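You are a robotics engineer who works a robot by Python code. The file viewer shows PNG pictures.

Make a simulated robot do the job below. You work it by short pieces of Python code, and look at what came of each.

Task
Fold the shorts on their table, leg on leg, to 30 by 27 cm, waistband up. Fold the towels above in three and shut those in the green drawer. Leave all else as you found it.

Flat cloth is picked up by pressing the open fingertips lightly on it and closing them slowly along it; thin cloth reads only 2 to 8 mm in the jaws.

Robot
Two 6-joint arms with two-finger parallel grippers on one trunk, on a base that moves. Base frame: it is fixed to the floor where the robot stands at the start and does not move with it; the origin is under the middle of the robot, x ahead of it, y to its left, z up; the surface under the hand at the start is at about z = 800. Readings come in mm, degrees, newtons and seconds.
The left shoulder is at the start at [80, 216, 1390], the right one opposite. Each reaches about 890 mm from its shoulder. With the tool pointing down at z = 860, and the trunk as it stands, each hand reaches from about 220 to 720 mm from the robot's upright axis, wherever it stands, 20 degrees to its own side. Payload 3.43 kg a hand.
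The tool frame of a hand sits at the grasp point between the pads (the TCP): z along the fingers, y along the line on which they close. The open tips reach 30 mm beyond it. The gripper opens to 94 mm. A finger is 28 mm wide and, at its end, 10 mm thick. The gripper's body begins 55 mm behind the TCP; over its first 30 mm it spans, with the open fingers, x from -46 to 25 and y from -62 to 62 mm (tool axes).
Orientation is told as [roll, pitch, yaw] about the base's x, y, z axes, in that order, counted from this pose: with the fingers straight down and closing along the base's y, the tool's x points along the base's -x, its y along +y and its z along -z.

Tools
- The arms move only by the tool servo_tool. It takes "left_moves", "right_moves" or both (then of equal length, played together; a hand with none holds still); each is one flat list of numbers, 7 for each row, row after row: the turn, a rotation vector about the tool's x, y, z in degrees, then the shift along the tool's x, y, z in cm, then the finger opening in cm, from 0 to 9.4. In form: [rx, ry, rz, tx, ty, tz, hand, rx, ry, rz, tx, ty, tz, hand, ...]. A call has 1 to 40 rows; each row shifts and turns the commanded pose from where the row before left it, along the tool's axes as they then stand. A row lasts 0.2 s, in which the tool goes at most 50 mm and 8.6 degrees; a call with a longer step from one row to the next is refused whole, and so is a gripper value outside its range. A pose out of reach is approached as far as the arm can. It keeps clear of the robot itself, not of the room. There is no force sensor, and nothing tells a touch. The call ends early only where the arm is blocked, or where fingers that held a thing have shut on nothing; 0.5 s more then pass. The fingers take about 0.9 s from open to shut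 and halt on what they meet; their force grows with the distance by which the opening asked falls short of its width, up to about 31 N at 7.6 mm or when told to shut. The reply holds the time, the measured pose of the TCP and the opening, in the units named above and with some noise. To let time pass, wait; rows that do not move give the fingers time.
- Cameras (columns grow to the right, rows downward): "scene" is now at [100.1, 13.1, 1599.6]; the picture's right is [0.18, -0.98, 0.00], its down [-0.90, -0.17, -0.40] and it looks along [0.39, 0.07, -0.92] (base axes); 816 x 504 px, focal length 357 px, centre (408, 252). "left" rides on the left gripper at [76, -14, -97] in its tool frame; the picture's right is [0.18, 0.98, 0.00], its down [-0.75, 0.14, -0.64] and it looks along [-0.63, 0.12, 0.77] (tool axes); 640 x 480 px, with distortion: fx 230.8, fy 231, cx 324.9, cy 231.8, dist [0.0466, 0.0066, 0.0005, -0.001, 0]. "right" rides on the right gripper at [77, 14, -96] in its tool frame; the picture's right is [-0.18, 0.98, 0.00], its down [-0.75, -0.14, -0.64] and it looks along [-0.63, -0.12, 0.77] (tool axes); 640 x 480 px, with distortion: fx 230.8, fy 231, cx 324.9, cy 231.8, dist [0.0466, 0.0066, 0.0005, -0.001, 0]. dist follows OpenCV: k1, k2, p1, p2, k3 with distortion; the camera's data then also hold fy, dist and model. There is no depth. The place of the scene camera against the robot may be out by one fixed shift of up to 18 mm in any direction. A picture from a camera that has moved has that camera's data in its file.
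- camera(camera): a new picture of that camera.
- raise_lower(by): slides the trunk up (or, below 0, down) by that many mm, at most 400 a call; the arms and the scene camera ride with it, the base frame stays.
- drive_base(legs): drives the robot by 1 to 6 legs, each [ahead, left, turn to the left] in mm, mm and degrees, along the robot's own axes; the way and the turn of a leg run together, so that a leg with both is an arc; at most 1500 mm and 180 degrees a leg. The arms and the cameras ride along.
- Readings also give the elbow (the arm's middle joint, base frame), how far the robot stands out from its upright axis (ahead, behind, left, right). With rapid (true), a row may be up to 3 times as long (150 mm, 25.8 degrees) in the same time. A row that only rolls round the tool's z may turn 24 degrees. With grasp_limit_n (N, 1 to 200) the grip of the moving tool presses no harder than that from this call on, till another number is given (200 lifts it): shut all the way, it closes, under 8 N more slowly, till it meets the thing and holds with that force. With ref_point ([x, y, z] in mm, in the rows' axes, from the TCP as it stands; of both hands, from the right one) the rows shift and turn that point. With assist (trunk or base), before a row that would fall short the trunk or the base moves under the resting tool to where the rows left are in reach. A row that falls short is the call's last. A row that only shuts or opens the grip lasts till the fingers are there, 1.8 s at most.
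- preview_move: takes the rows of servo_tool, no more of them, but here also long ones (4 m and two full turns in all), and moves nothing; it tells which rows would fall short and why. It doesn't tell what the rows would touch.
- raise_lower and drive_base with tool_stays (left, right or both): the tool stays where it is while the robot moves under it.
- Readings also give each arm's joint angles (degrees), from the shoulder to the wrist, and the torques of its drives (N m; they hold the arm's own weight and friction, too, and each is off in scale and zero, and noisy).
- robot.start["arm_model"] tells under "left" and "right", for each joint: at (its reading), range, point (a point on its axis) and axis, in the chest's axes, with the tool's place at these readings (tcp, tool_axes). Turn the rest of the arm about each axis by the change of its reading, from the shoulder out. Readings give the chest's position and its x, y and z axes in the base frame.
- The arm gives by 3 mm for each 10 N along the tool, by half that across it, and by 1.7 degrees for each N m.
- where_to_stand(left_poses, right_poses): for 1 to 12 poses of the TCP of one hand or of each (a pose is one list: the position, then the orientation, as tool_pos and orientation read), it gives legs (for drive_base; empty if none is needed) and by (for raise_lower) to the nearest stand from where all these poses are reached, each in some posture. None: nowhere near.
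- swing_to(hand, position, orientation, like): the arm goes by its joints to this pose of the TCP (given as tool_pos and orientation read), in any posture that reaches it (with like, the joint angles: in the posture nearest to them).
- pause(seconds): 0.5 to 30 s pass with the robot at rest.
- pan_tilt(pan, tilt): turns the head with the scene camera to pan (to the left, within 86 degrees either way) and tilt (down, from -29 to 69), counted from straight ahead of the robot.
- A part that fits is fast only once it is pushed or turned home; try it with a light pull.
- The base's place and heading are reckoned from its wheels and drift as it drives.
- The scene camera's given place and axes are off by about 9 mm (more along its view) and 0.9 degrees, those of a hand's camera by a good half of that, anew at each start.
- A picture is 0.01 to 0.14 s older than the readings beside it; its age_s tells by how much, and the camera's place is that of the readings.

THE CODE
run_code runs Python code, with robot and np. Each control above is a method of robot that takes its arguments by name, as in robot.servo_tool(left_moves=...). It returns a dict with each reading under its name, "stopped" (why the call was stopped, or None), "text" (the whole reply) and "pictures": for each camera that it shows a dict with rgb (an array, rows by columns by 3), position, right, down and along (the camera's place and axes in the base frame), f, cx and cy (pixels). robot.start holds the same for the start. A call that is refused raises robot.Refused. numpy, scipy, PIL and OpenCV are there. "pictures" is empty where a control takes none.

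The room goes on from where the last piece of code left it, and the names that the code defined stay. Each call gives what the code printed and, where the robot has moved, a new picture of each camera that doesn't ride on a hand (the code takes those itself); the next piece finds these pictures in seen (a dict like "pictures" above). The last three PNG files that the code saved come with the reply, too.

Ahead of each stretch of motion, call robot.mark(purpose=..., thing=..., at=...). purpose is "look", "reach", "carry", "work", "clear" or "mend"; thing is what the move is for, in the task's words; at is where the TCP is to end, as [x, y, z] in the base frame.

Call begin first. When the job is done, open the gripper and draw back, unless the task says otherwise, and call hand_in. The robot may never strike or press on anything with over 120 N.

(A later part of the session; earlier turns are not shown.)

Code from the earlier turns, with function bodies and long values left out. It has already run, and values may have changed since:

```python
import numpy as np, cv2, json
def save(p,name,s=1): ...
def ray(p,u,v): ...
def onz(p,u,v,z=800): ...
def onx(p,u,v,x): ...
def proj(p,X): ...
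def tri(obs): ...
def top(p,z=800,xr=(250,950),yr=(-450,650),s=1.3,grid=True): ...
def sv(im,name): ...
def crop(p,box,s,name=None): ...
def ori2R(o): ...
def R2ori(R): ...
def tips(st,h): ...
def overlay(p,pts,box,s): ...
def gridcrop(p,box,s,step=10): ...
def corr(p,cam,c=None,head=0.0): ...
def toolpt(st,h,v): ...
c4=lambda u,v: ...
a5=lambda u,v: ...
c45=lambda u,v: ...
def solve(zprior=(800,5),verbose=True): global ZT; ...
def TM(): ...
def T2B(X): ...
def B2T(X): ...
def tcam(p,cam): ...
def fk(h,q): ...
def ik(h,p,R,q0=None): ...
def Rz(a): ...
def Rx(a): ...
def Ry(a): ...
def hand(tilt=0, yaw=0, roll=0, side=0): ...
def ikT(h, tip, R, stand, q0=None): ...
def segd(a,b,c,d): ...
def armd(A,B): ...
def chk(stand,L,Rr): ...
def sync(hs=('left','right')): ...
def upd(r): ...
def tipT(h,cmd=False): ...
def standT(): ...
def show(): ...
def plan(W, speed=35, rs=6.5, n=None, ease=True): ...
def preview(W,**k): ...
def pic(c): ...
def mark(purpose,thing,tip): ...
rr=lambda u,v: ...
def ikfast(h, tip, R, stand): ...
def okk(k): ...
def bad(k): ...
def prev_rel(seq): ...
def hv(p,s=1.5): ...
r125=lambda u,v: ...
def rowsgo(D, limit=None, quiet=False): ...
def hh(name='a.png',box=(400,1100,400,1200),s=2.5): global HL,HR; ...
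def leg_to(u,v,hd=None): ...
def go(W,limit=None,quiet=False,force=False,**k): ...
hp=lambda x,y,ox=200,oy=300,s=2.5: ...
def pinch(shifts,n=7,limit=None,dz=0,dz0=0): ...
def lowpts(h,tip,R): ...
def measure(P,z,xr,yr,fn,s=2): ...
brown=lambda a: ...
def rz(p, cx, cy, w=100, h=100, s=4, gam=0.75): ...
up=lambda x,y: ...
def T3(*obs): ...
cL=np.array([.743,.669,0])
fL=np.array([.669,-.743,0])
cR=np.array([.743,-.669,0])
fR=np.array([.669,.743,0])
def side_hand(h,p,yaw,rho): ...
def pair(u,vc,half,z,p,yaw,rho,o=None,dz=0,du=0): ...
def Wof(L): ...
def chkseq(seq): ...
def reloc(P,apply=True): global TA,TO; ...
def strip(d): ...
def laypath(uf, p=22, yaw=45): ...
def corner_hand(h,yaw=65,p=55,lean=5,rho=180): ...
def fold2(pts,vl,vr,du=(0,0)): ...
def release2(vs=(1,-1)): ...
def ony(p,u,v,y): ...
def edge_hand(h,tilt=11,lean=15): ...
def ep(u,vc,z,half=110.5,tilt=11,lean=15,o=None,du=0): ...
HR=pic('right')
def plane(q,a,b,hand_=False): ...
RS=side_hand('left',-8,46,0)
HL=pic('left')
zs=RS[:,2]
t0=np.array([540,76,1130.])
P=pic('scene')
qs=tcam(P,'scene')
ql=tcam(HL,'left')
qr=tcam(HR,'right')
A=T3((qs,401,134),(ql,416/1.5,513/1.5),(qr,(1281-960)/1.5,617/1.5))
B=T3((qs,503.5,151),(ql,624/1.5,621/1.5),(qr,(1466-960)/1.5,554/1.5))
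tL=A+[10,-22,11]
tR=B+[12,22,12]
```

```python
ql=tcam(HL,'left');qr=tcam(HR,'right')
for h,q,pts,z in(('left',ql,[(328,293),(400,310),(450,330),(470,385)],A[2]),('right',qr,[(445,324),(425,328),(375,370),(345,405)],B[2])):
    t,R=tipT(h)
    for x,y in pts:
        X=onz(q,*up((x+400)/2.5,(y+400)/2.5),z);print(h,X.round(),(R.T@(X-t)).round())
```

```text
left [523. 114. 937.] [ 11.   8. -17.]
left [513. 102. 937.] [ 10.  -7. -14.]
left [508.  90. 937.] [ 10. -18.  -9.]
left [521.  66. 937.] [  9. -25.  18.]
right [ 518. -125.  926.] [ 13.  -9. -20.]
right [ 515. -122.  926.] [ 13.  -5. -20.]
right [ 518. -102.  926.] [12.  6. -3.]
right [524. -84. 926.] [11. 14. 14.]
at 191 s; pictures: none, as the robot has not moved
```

```python
pinch({'left':-10*cL+9*fL,'right':-8*cR+8*fR},n=4)
hh('a.png',box=(400,1000,400,1200),s=2.5)
```

```text
left tip [527.   83.4 947.1] d [ 0.9  1.2 -1.3] dang 0.3 open 2.8 q [5.9, 37.0, 0.0, 45.7, 93.0, -54.2, -97.7] tq [0.34, 16.91, 0.12, 6.94, 1.07, -0.21, 0.01]
right tip [524.2 -92.5 937.8] d [ 0.4  0.5 -0.3] dang 0.2 open 6.8 q [3.7, 35.2, 0.0, 47.4, 93.2, -51.3, -97.9] tq [0.95, 20.32, -1.34, 6.44, 1.0, -0.16, 0.16]
stand [-2.6250e+02 -2.0100e+01  4.0000e-01  1.2998e+03] out [800.0, 380.0, 350.0, 360.0] t 192.2
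at 193 s; pictures: scene, a.png
```

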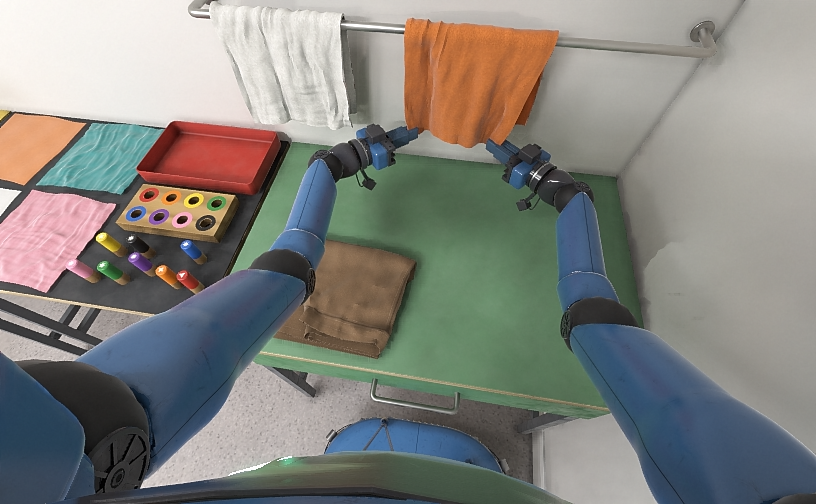

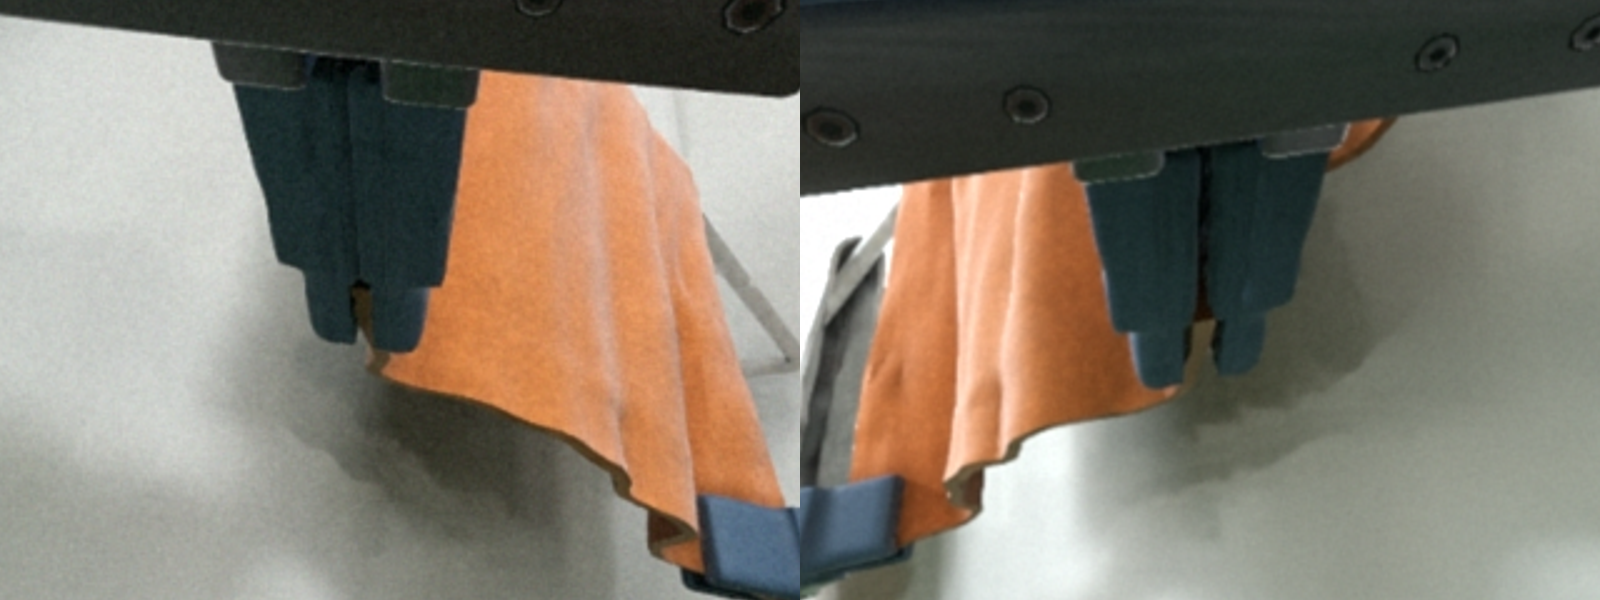

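```python
L=[pair(470,-5,94,958,2,48,10,dz=3),pair(385,-8,104,1020,2,48,42),pair(322,-12,108,1150,2,50,85),pair(330,-16,112,1350,-5,48,135),pair(345,-18,113,1540,-15,46,158),pair(345,-20,113,1612,-18,45,165)]
mark('carry','orange towel',(345,93,1612))
go(Wof(L),speed=32,rs=7.5)
P=pic('scene');hh('a.png',box=(0,1600,0,1200),s=1.5)
```

```text
left tip [ 345.6   91.  1610.8] d [ 0.6 -2.  -1.2] dang 0.6 open 2.8 q [8.0, 71.5, 0.0, 111.0, 53.5, -73.7, 166.9] tq [3.35, 15.55, -0.07, 0.23, -1.0, 1.5, 0.04]
right tip [ 345.5 -129.8 1611.2] d [ 0.5  3.2 -0.8] dang 0.3 open 6.8 q [8.6, 71.5, 0.0, 112.0, 52.6, -74.2, 167.9] tq [4.04, 19.91, -1.27, -0.04, -0.87, 1.78, 0.2]
stand [-2.6250e+02 -2.0100e+01  4.0000e-01  1.2998e+03] out [620.0, 380.0, 350.0, 360.0] t 198.8
at 199 s; pictures: scene, a.png
```

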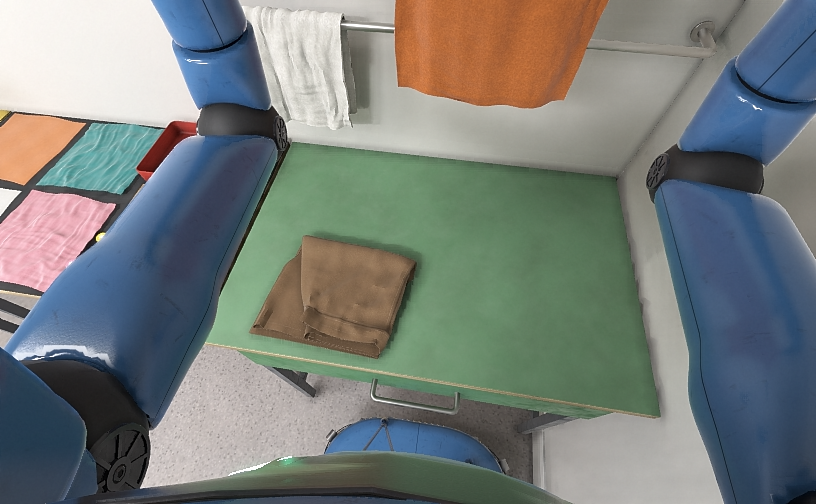

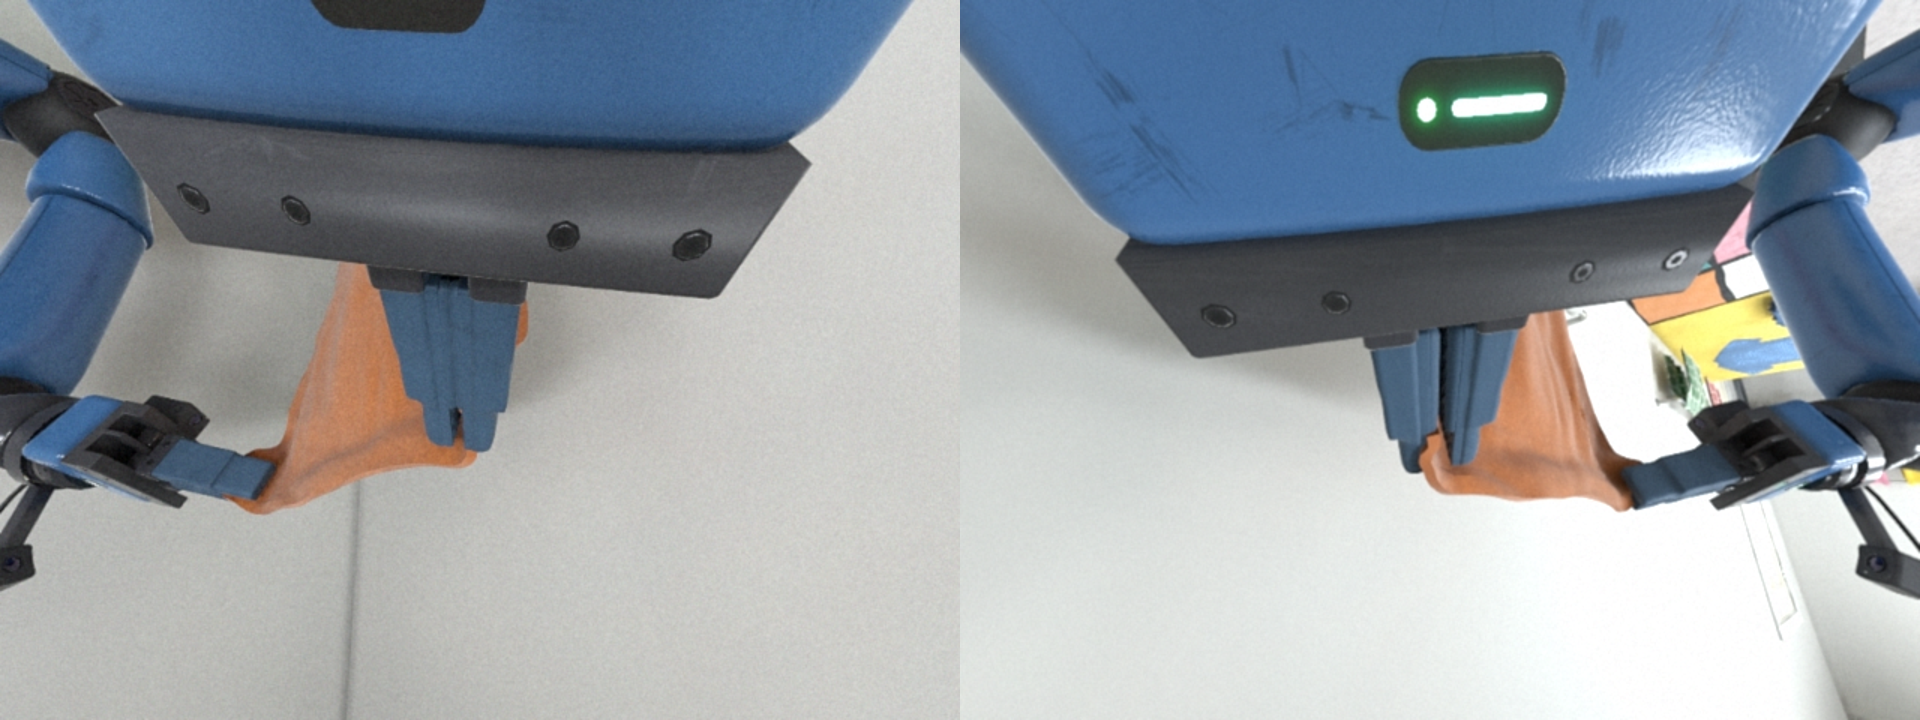

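```python
HF=108.5
mark('carry','orange towel',(265,-12,1370))
go(Wof([pair(365,-26,HF,1520,-11,43,167),pair(400,-37,HF,1370,0,40,170)]),speed=32)
upd(robot.drive_base(legs=[leg_to(-398,-103)]));sync()
P=pic('scene');reloc(P);show()
hh('a.png',box=(0,1600,0,1200),s=1.5)
```

```text
left tip [ 401.2   71.5 1369.1] d [ 1.2 -0.  -0.9] dang 0.1 open 2.8 q [3.3, 45.7, 0.0, 118.6, 44.9, -78.7, 159.0] tq [1.47, 15.43, -0.24, 2.96, 0.14, 1.13, 0.03]
right tip [ 400.9 -144.3 1369.5] d [ 0.9  1.2 -0.5] dang 0.2 open 6.8 q [9.0, 45.9, 0.0, 118.6, 49.6, -79.9, 158.1] tq [2.14, 18.86, -1.47, 2.48, 0.21, 1.37, 0.22]
stand [-2.6250e+02 -2.0100e+01  4.0000e-01  1.2998e+03] out [680.0, 380.0, 350.0, 360.0] t 202.2
front n 53 du -2.8 dang -0.0 side n 76 dv -0.5 [-1.  6.]
left tip [ 263.   -12.1 1369.9] d [0. 0. 0.] dang 0.0 open 2.8 q [3.4, 45.8, 0.0, 118.6, 45.0, -78.8, 159.1] tq [1.36, 14.98, -0.13, 2.89, 0.14, 1.2, 0.08]
right tip [ 263.2 -227.8 1370.5] d [0. 0. 0.] dang 0.0 open 6.8 q [8.9, 46.0, 0.0, 118.5, 49.6, -79.9, 158.1] tq [1.6, 18.58, -1.45, 2.87, 0.12, 1.43, 0.19]
stand [-4.0140e+02 -1.0320e+02  7.0000e-01  1.2998e+03] out [670.0, 390.0, 360.0, 340.0] t 204.4
at 206 s; pictures: scene, a.png
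```

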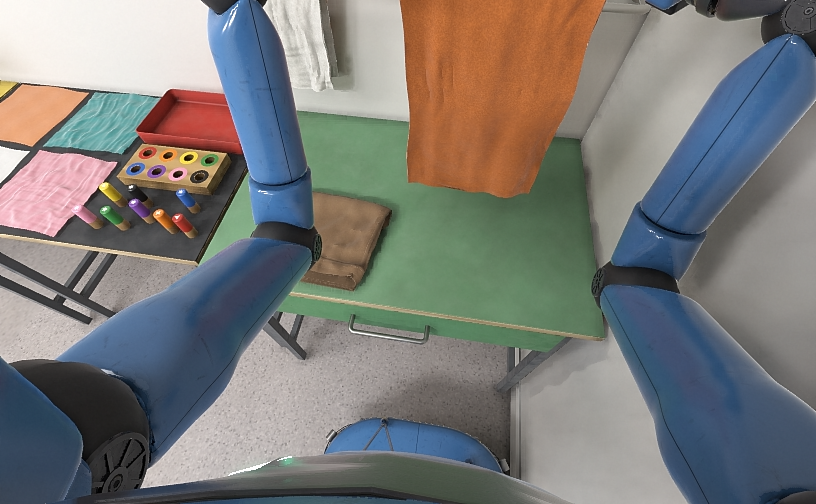

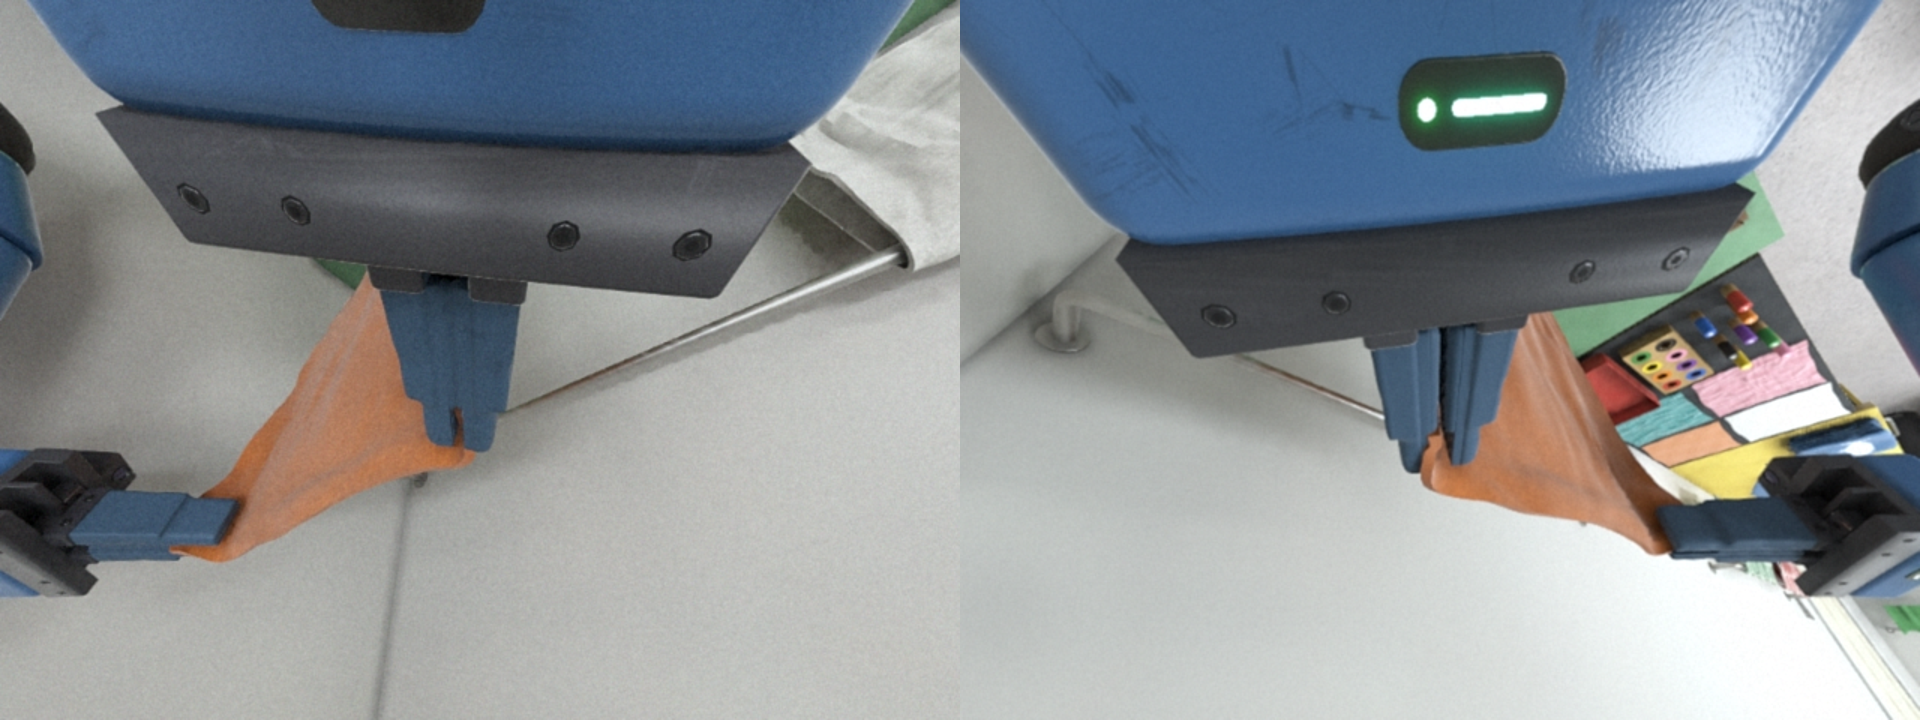

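```python
qs=tcam(P,'scene')
print([onx(qs,x,y,265).round() for x,y in[(408,181),(440,186),(470,191),(500,197),(531,194)]])
VC=-120
def lay1(d,hf=HF,vc=-120):
    return [pair(352+d,vc,hf,1290,2,40,172),pair(325+d,vc,hf,1238,3,40,174),pair(200+d,vc,hf,1125,10,41,178),pair(115+d,vc,hf,1040,16,43,180),pair(45+d,vc,hf,970,28,45,180)]
def lay2(d,hf=HF,vc=-120):
    return [pair(18+d,vc,hf,966,31,46,180),pair(25+d,vc,hf,932,32,48,186),pair(90+d,vc,hf,892,38,57,210),pair(148+d,vc,hf,842,45,68,230),pair(154+d,vc,hf,829,48,70,232)]
preview(Wof(lay1(-20)));preview(Wof(lay1(-20)+lay2(-20)))
```

```text
[array([265.,   0., 907.]), array([265., -73., 903.]), array([ 265., -142.,  898.]), array([ 265., -211.,  890.]), array([ 265., -274.,  912.])]
18 rows: every row is in reach
26 rows: every row is in reach
at 210 s; pictures: scene
```

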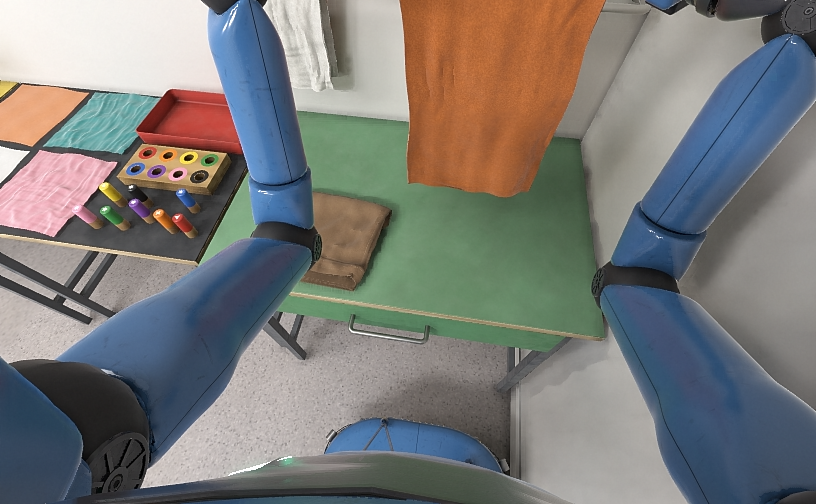

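```python
mark('work','orange towel',(25,-12,970))
go(Wof(lay1(-20)),speed=30)
P=pic('scene');sv(top(tcam(P,'scene'),z=805,xr=(-80,520),yr=(-420,200),s=1.6),'b.png')
hh('a.png',box=(0,1600,0,1200),s=1.5)
```

```text
left tip [ 25.4 -11.9 969.7] d [ 0.4 -0.4 -0.3] dang 0.3 open 2.8 q [5.6, -20.0, 0.0, 141.4, 44.7, -76.7, 137.1] tq [1.16, 0.23, -0.02, 6.37, 0.45, 0.72, 0.09]
right tip [  25.9 -227.5  969.1] d [ 0.9  1.  -0.9] dang 0.3 open 6.8 q [16.3, -19.5, 0.0, 140.6, 51.2, -82.6, 131.0] tq [1.39, 3.46, -1.25, 6.16, 0.52, 0.86, 0.18]
stand [-4.0120e+02 -1.0300e+02  7.0000e-01  1.2998e+03] out [440.0, 390.0, 360.0, 340.0] t 214.6
at 215 s; pictures: scene, b.png, a.png
```

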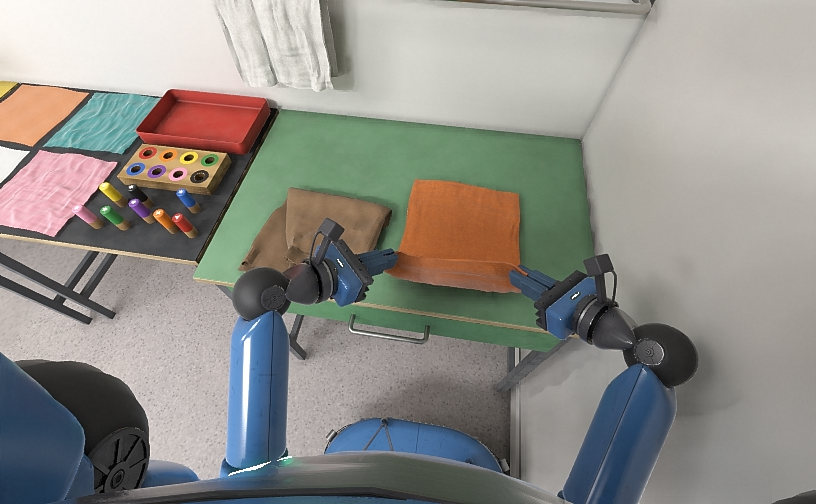

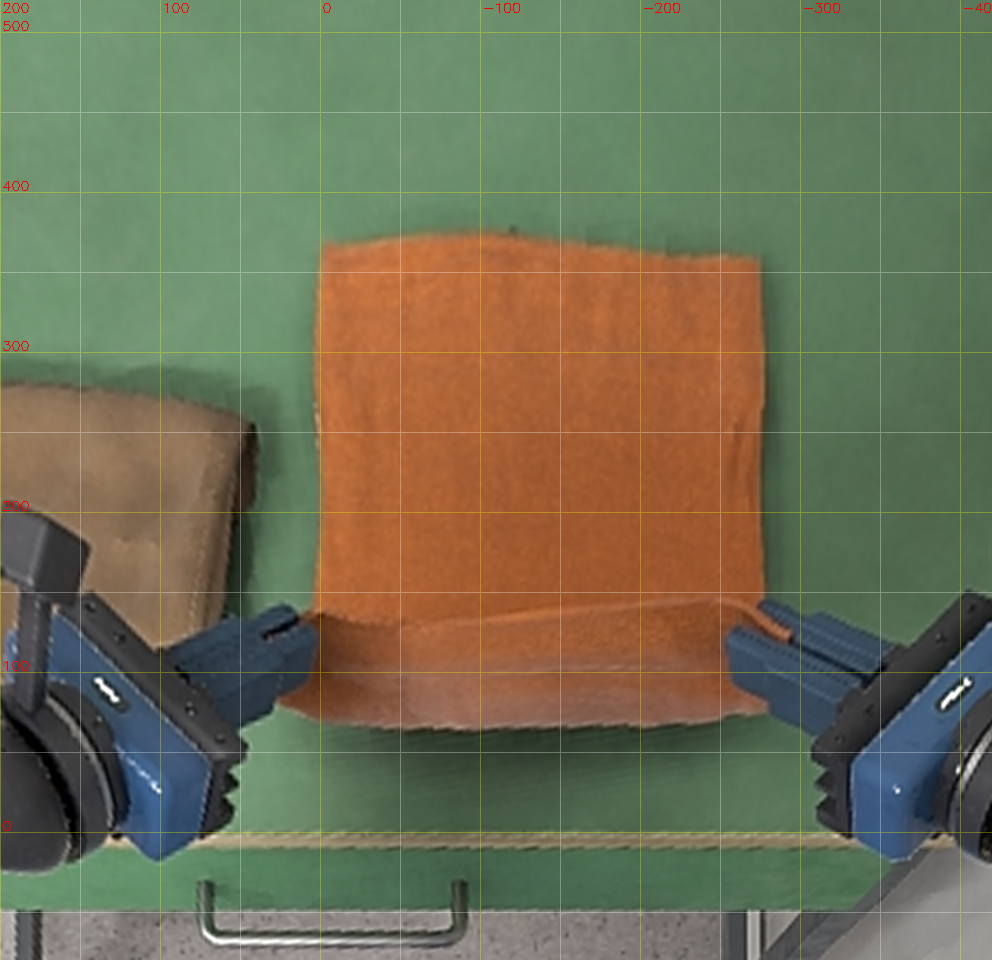

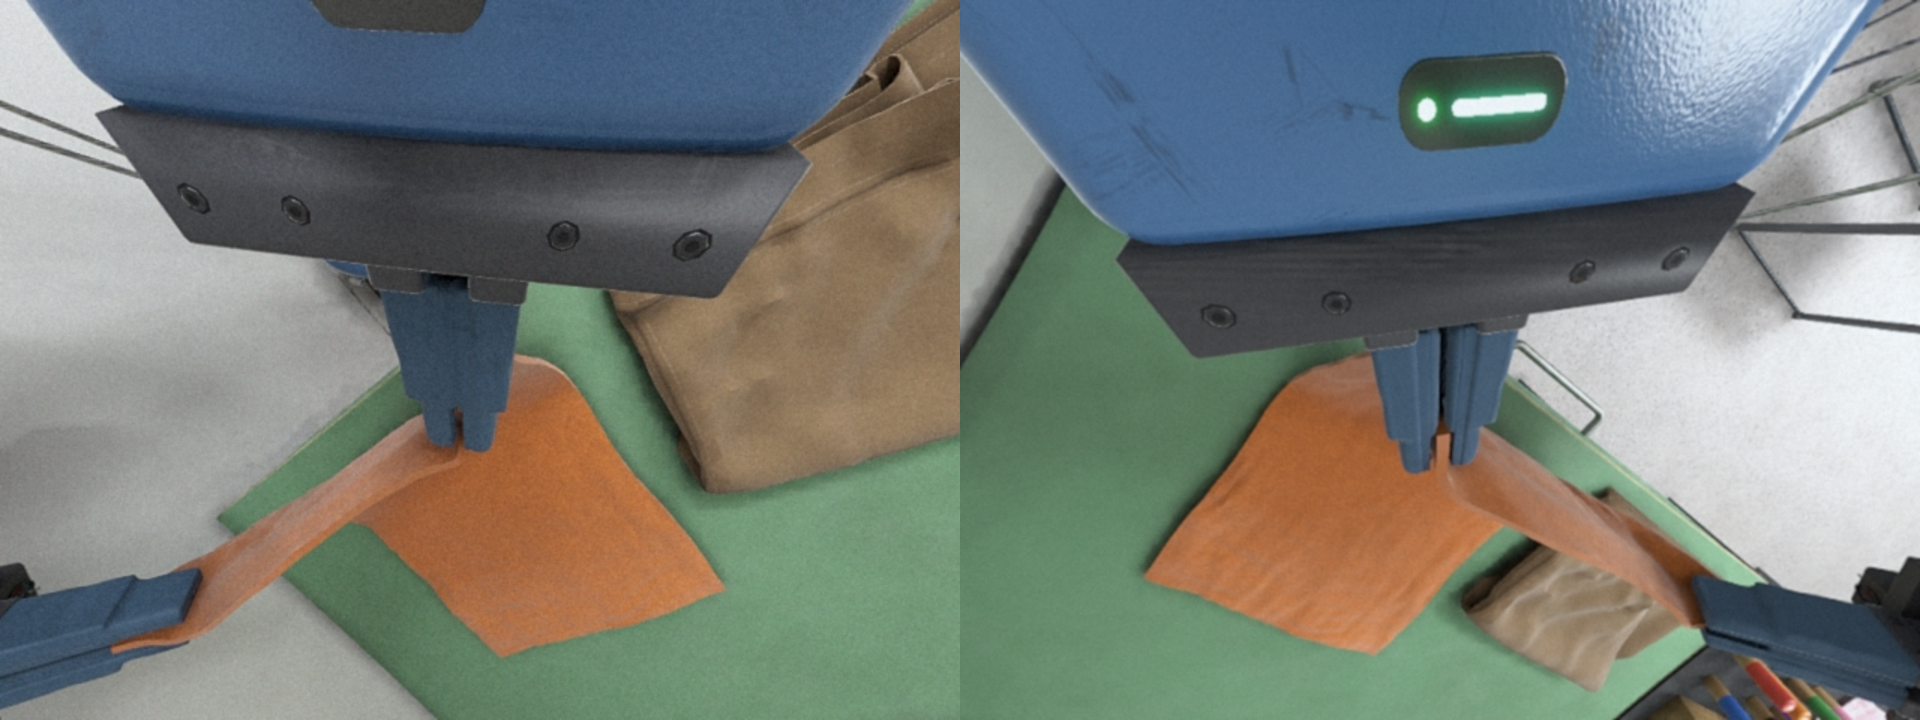

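```python
L=[pair(-2,-124,HF,966,31,46,180),pair(6,-127,HF,934,32,48,186),pair(75,-128,HF,896,38,57,210),pair(138,-128,HF,843,45,68,230),pair(145,-128,HF,829,48,70,232)]
mark('work','orange towel',(145,-20,829))
go(Wof(L),speed=26)
P=pic('scene');sv(top(tcam(P,'scene'),z=808,xr=(-80,520),yr=(-420,200),s=1.6),'b.png')
hh('a.png',box=(0,1600,0,1200),s=1.5)
```

```text
left tip [145.1 -19.5 829.4] d [0.1 0.  0.4] dang 0.3 open 2.8 q [1.7, 10.0, 0.0, 96.5, 39.7, -91.0, 166.2] tq [1.58, 9.45, 0.02, 6.56, 0.57, 0.24, 0.1]
right tip [ 146.2 -235.4  828.5] d [ 1.2  1.1 -0.5] dang 0.2 open 6.8 q [9.4, 10.1, 0.0, 96.2, 41.2, -94.7, 160.9] tq [1.87, 12.25, -1.3, 6.75, 0.58, 0.5, 0.16]
stand [-4.0120e+02 -1.0300e+02  7.0000e-01  1.2998e+03] out [610.0, 390.0, 360.0, 340.0] t 217.8
at 218 s; pictures: scene, b.png, a.png
```

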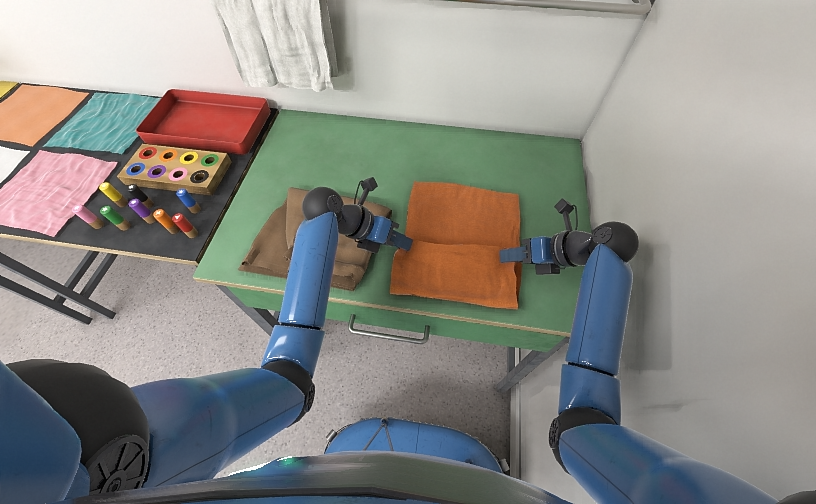

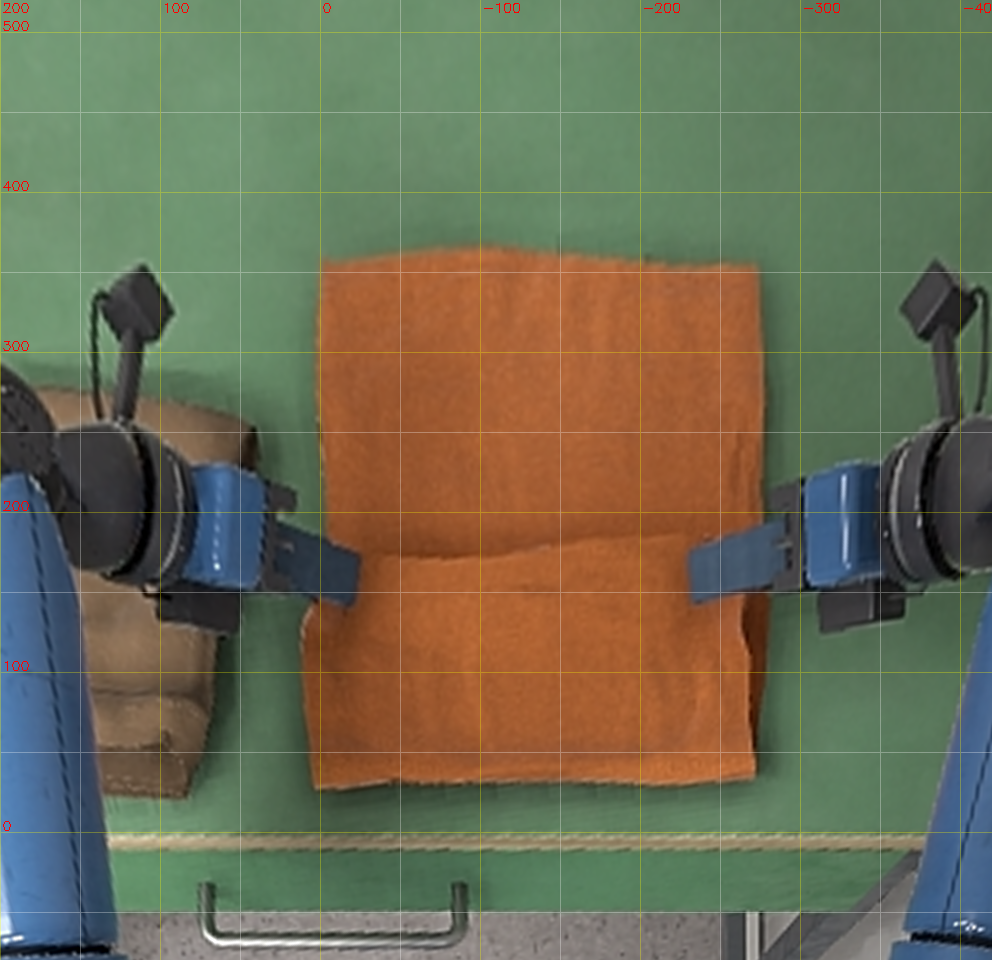

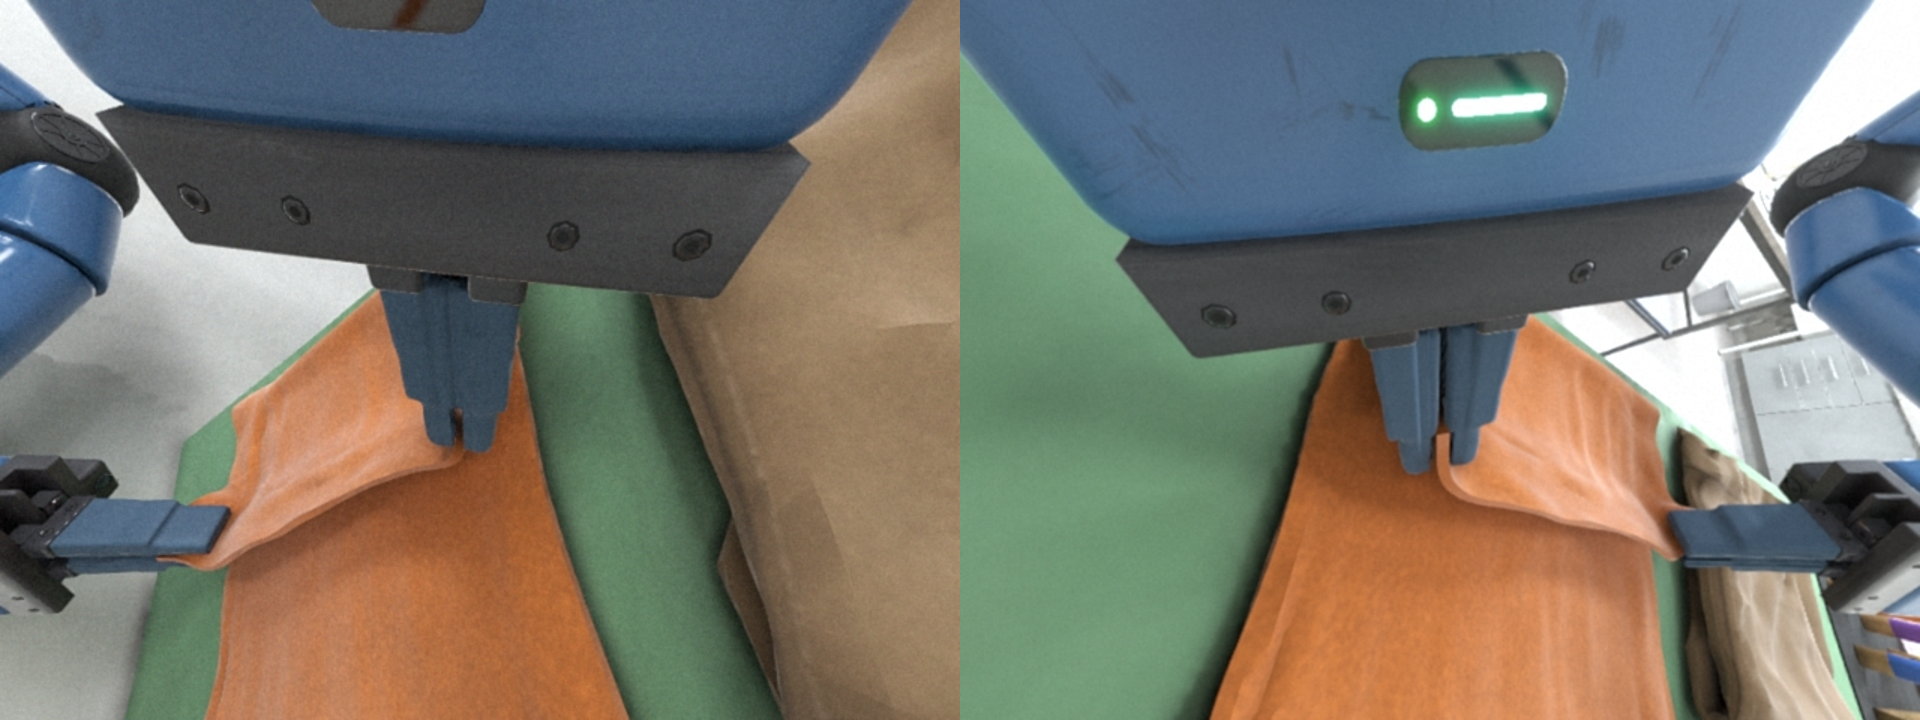

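```python
mark('clear','orange towel',(135,10,862))
def letgo(o=2.2,d=45):
    D={}
    for h in('left','right'):
        t,R=tipT(h,True);f=R[:,2]
        D[h]=[(t+[0,0,2],None,o),(t+[0,0,2]-4*f,None,o),(t+[0,0,2]-16*f,None,o),(t+[0,0,2]-32*f,None,o),(t+[0,0,2]-d*f,None,o)]
    return rowsgo(D)
letgo()
P=pic('scene');sv(top(tcam(P,'scene'),z=806,xr=(-80,520),yr=(-420,200),s=1.6),'b.png')
for yw in(65,58,52):
    W={'left':[((260,-8,880),corner_hand('left',yw),3.6),((345,-28,845),corner_hand('left',yw),4.2),((347,-31,811),corner_hand('left',yw),4.2)],'right':[((260,-255,880),corner_hand('right',yw),3.6),((343,-245,845),corner_hand('right',yw),4.2),((345,-242,811),corner_hand('right',yw),4.2)]}
    preview(W)
```

```text
left tip [134.7   9.6 863.7] d [-0.   0.8 -0.7] dang 0.3 open 22.0 q [5.9, 9.9, 0.0, 102.9, 41.2, -98.3, 167.4] tq [-0.11, 9.05, 0.19, 6.17, 0.86, 0.36, -0.05]
right tip [ 135.8 -264.6  863.7] d [ 1.1  0.2 -0.7] dang 0.3 open 22.0 q [13.7, 10.6, 0.0, 102.1, 42.8, -102.0, 162.2] tq [0.61, 12.86, -1.32, 5.92, 0.85, 0.26, 0.13]
stand [-4.0120e+02 -1.0300e+02  7.0000e-01  1.2998e+03] out [600.0, 390.0, 360.0, 370.0] t 219.3
13 rows: left hand would fall short: row 12, 13 (row 12: the arm is stretched; short by 6.0 mm and 0.0 degrees; the last pose is in reach with the trunk moved by -50.0 mm; with assist the robot looks for a place from which the rows are in reach)
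right hand would fall short: row 13 (row 13: the arm is stretched; short by 16.0 mm and 0.0 degrees; the last pose is in reach with the trunk moved by -50.0 mm; with assist the robot looks for a place from which the rows are in reach)
12 rows: every row is in reach
11 rows: every row is in reach
at 219 s; pictures: scene, b.png
```

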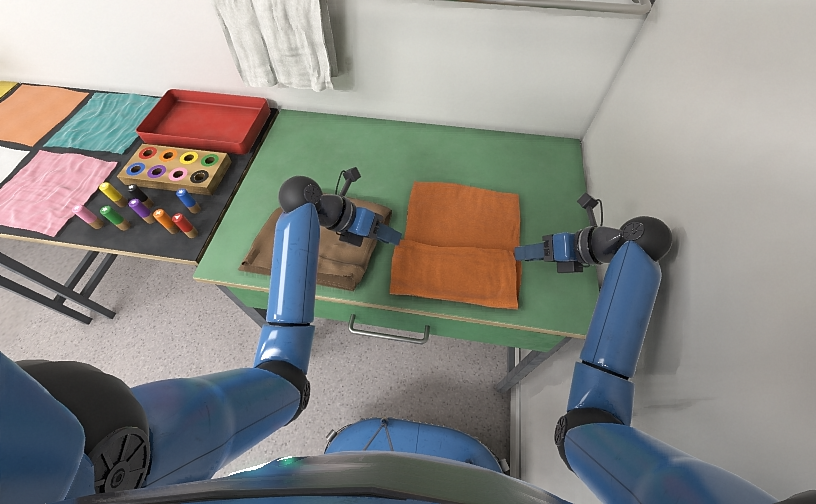

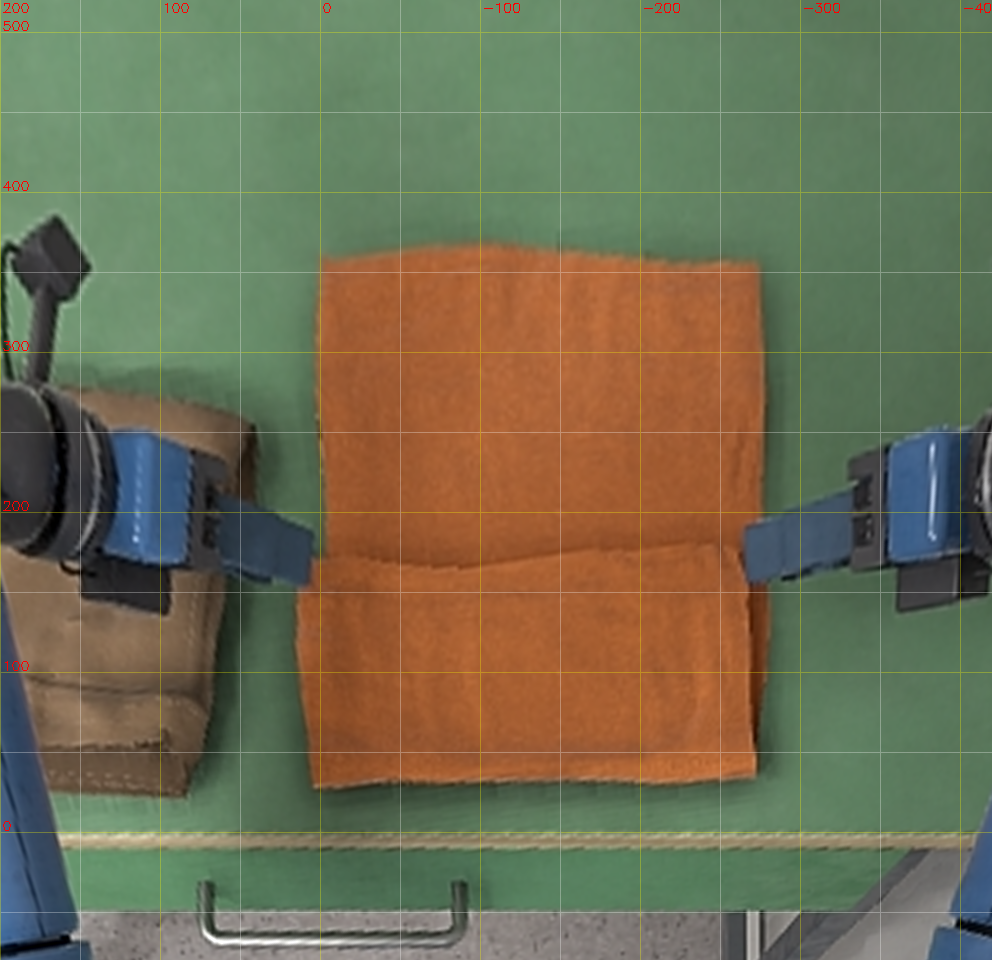

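```python
YW=57
mark('reach','orange towel',(349,-33,811))
go({'left':[((250,-2,882),corner_hand('left',YW+4,rho=200),3.4),((346,-29,842),corner_hand('left',YW),4.2)],'right':[((250,-258,882),corner_hand('right',YW+4,rho=200),3.4),((344,-244,842),corner_hand('right',YW),4.2)]},speed=32)
hh('a.png',box=(400,1000,400,1200),s=2.5)
```

```text
left tip [346.3 -28.3 841.4] d [ 0.3  0.7 -0.6] dang 0.2 open 41.9 q [-2.2, 47.7, 0.0, 40.1, 32.4, -72.5, 120.8] tq [0.49, 18.5, -0.12, 7.07, 0.7, 0.23, -0.01]
right tip [ 344.8 -243.8  841. ] d [ 0.8  0.2 -1. ] dang 0.2 open 41.9 q [4.9, 46.4, 0.0, 42.4, 33.3, -76.7, 115.9] tq [0.99, 21.85, -1.45, 6.7, 0.73, 0.22, 0.15]
stand [-4.0120e+02 -1.0300e+02  7.0000e-01  1.2998e+03] out [780.0, 390.0, 360.0, 340.0] t 222.1
at 222 s; pictures: scene, a.png
```

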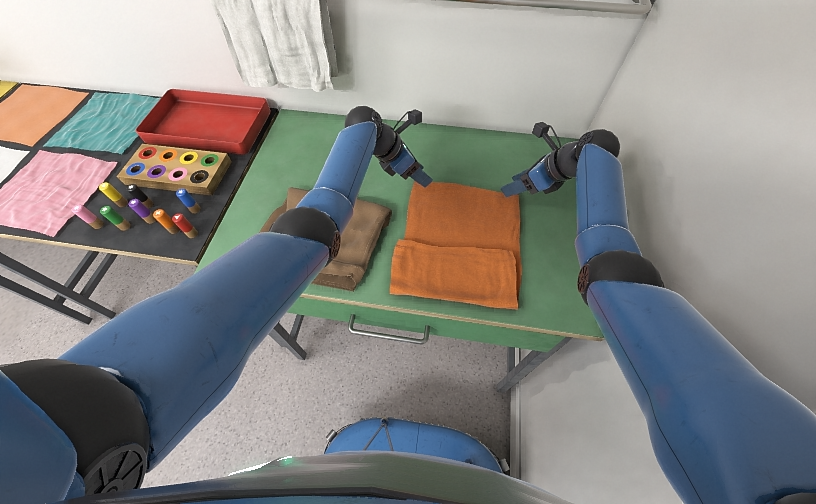

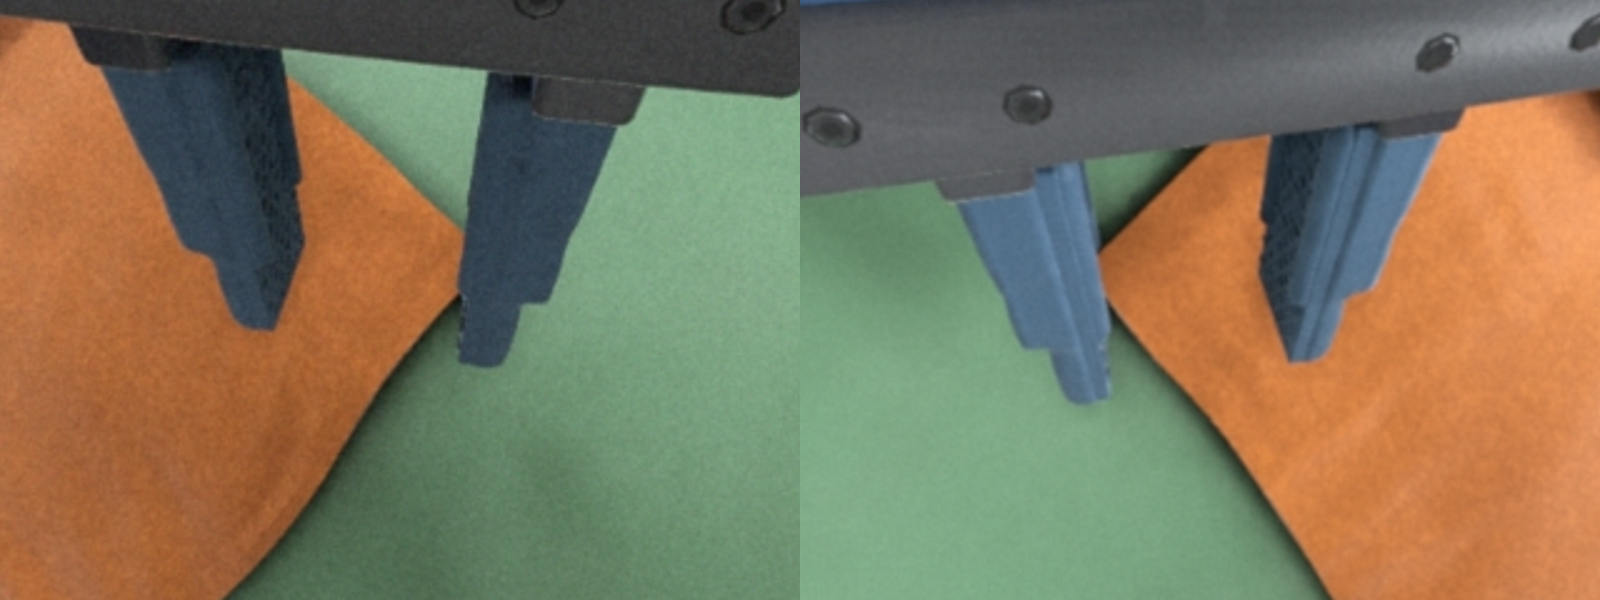

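```python
ql=tcam(HL,'left');qr=tcam(HR,'right')
def pp(q,pts,z,off=(400,400),s=2.5): return [onz(q,*up((x+off[0])/s,(y+off[1])/s),z).round(1).tolist() for x,y in pts]
print('L side',pp(ql,[(292,78),(380,155),(462,232)],805),'end',pp(ql,[(456,295),(420,335),(380,390),(320,490)],805))
print('R side',pp(qr,[(405,146),(350,200),(302,252)],805),'end',pp(qr,[(312,303),(350,355),(410,420)],805))
def fing(h,tip,R,o):
    out=[]
    for sy in(1,-1):
        out.append([(np.array(tip)+R@np.array([sx*14,sy*o/2,0])).round(1).tolist() for sx in(1,-1)])
    return out
print(fing('left',(349,-33,811),corner_hand('left',YW),42));print(fing('right',(347,-241,811),corner_hand('right',YW),42))
print(fing('left',(352,-31,811),corner_hand('left',65),42))
```

```text
L side [[271.5, -0.8, 805.0], [311.7, -1.0, 805.0], [347.2, -2.5, 805.0]] end [[358.4, -17.9, 805.0], [358.2, -34.2, 805.0], [360.1, -54.6, 805.0], [366.2, -89.0, 805.0]]
R side [[297.8, -277.4, 805.0], [323.4, -275.9, 805.0], [345.5, -273.6, 805.0]] end [[353.6, -259.9, 805.0], [355.5, -240.3, 805.0], [355.1, -213.0, 805.0]]
[[[338.3, -53.6, 820.8], [324.6, -35.2, 804.8]], [[373.4, -30.8, 817.2], [359.7, -12.4, 801.2]]]
[[[371.4, -243.2, 817.2], [357.7, -261.6, 801.2]], [[336.3, -220.4, 820.8], [322.6, -238.8, 804.8]]]
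[[[338.5, -49.9, 820.8], [327.6, -29.7, 804.8]], [[376.4, -32.3, 817.2], [365.5, -12.1, 801.2]]]
at 222 s; pictures: none, as the robot has not moved
```

```python
go({'left':[((351,-35,811),corner_hand('left',YW),4.2)],'right':[((347,-240.5,811),corner_hand('right',YW),4.2)]},speed=22)
hh('b.png',box=(400,1000,400,1200),s=2.5)
c=np.array([-np.sin(np.radians(YW)),-np.cos(np.radians(YW)),0])
pinch({'left':13*c,'right':13*c*[1,-1,1]},n=5,dz0=-0.5)
hh('a.png',box=(400,1000,400,1200),s=2.5)
```

```text
left tip [351.7 -34.4 810.7] d [ 0.7  0.6 -0.3] dang 0.3 open 41.9 q [-2.8, 54.7, 0.0, 20.2, 35.4, -61.5, 113.6] tq [0.06, 19.08, -0.1, 6.56, 0.55, 0.15, 0.02]
right tip [ 347.6 -240.3  810.3] d [ 0.6  0.2 -0.7] dang 0.2 open 41.9 q [4.6, 50.0, 0.0, 29.8, 34.9, -69.0, 110.8] tq [0.79, 21.79, -1.36, 6.22, 0.6, 0.09, 0.18]
stand [-4.0120e+02 -1.0300e+02  7.0000e-01  1.2998e+03] out [790.0, 390.0, 360.0, 340.0] t 223.2
left tip [341.  -41.4 811.2] d [0.9 0.7 0.7] dang 0.4 open 5.6 q [-3.5, 48.3, 0.0, 33.1, 33.6, -66.4, 118.3] tq [0.0, 16.38, -0.19, 5.22, 0.44, -0.07, 0.0]
right tip [ 336.5 -233.7  810.7] d [ 0.4 -0.2  0.2] dang 0.2 open 2.8 q [4.0, 45.4, 0.0, 38.8, 34.0, -72.3, 114.0] tq [0.82, 21.14, -1.37, 5.52, 0.55, 0.13, 0.11]
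stand [-4.0120e+02 -1.0300e+02  7.0000e-01  1.2998e+03] out [780.0, 390.0, 360.0, 340.0] t 225.0
at 225 s; pictures: scene, b.png, a.png
```

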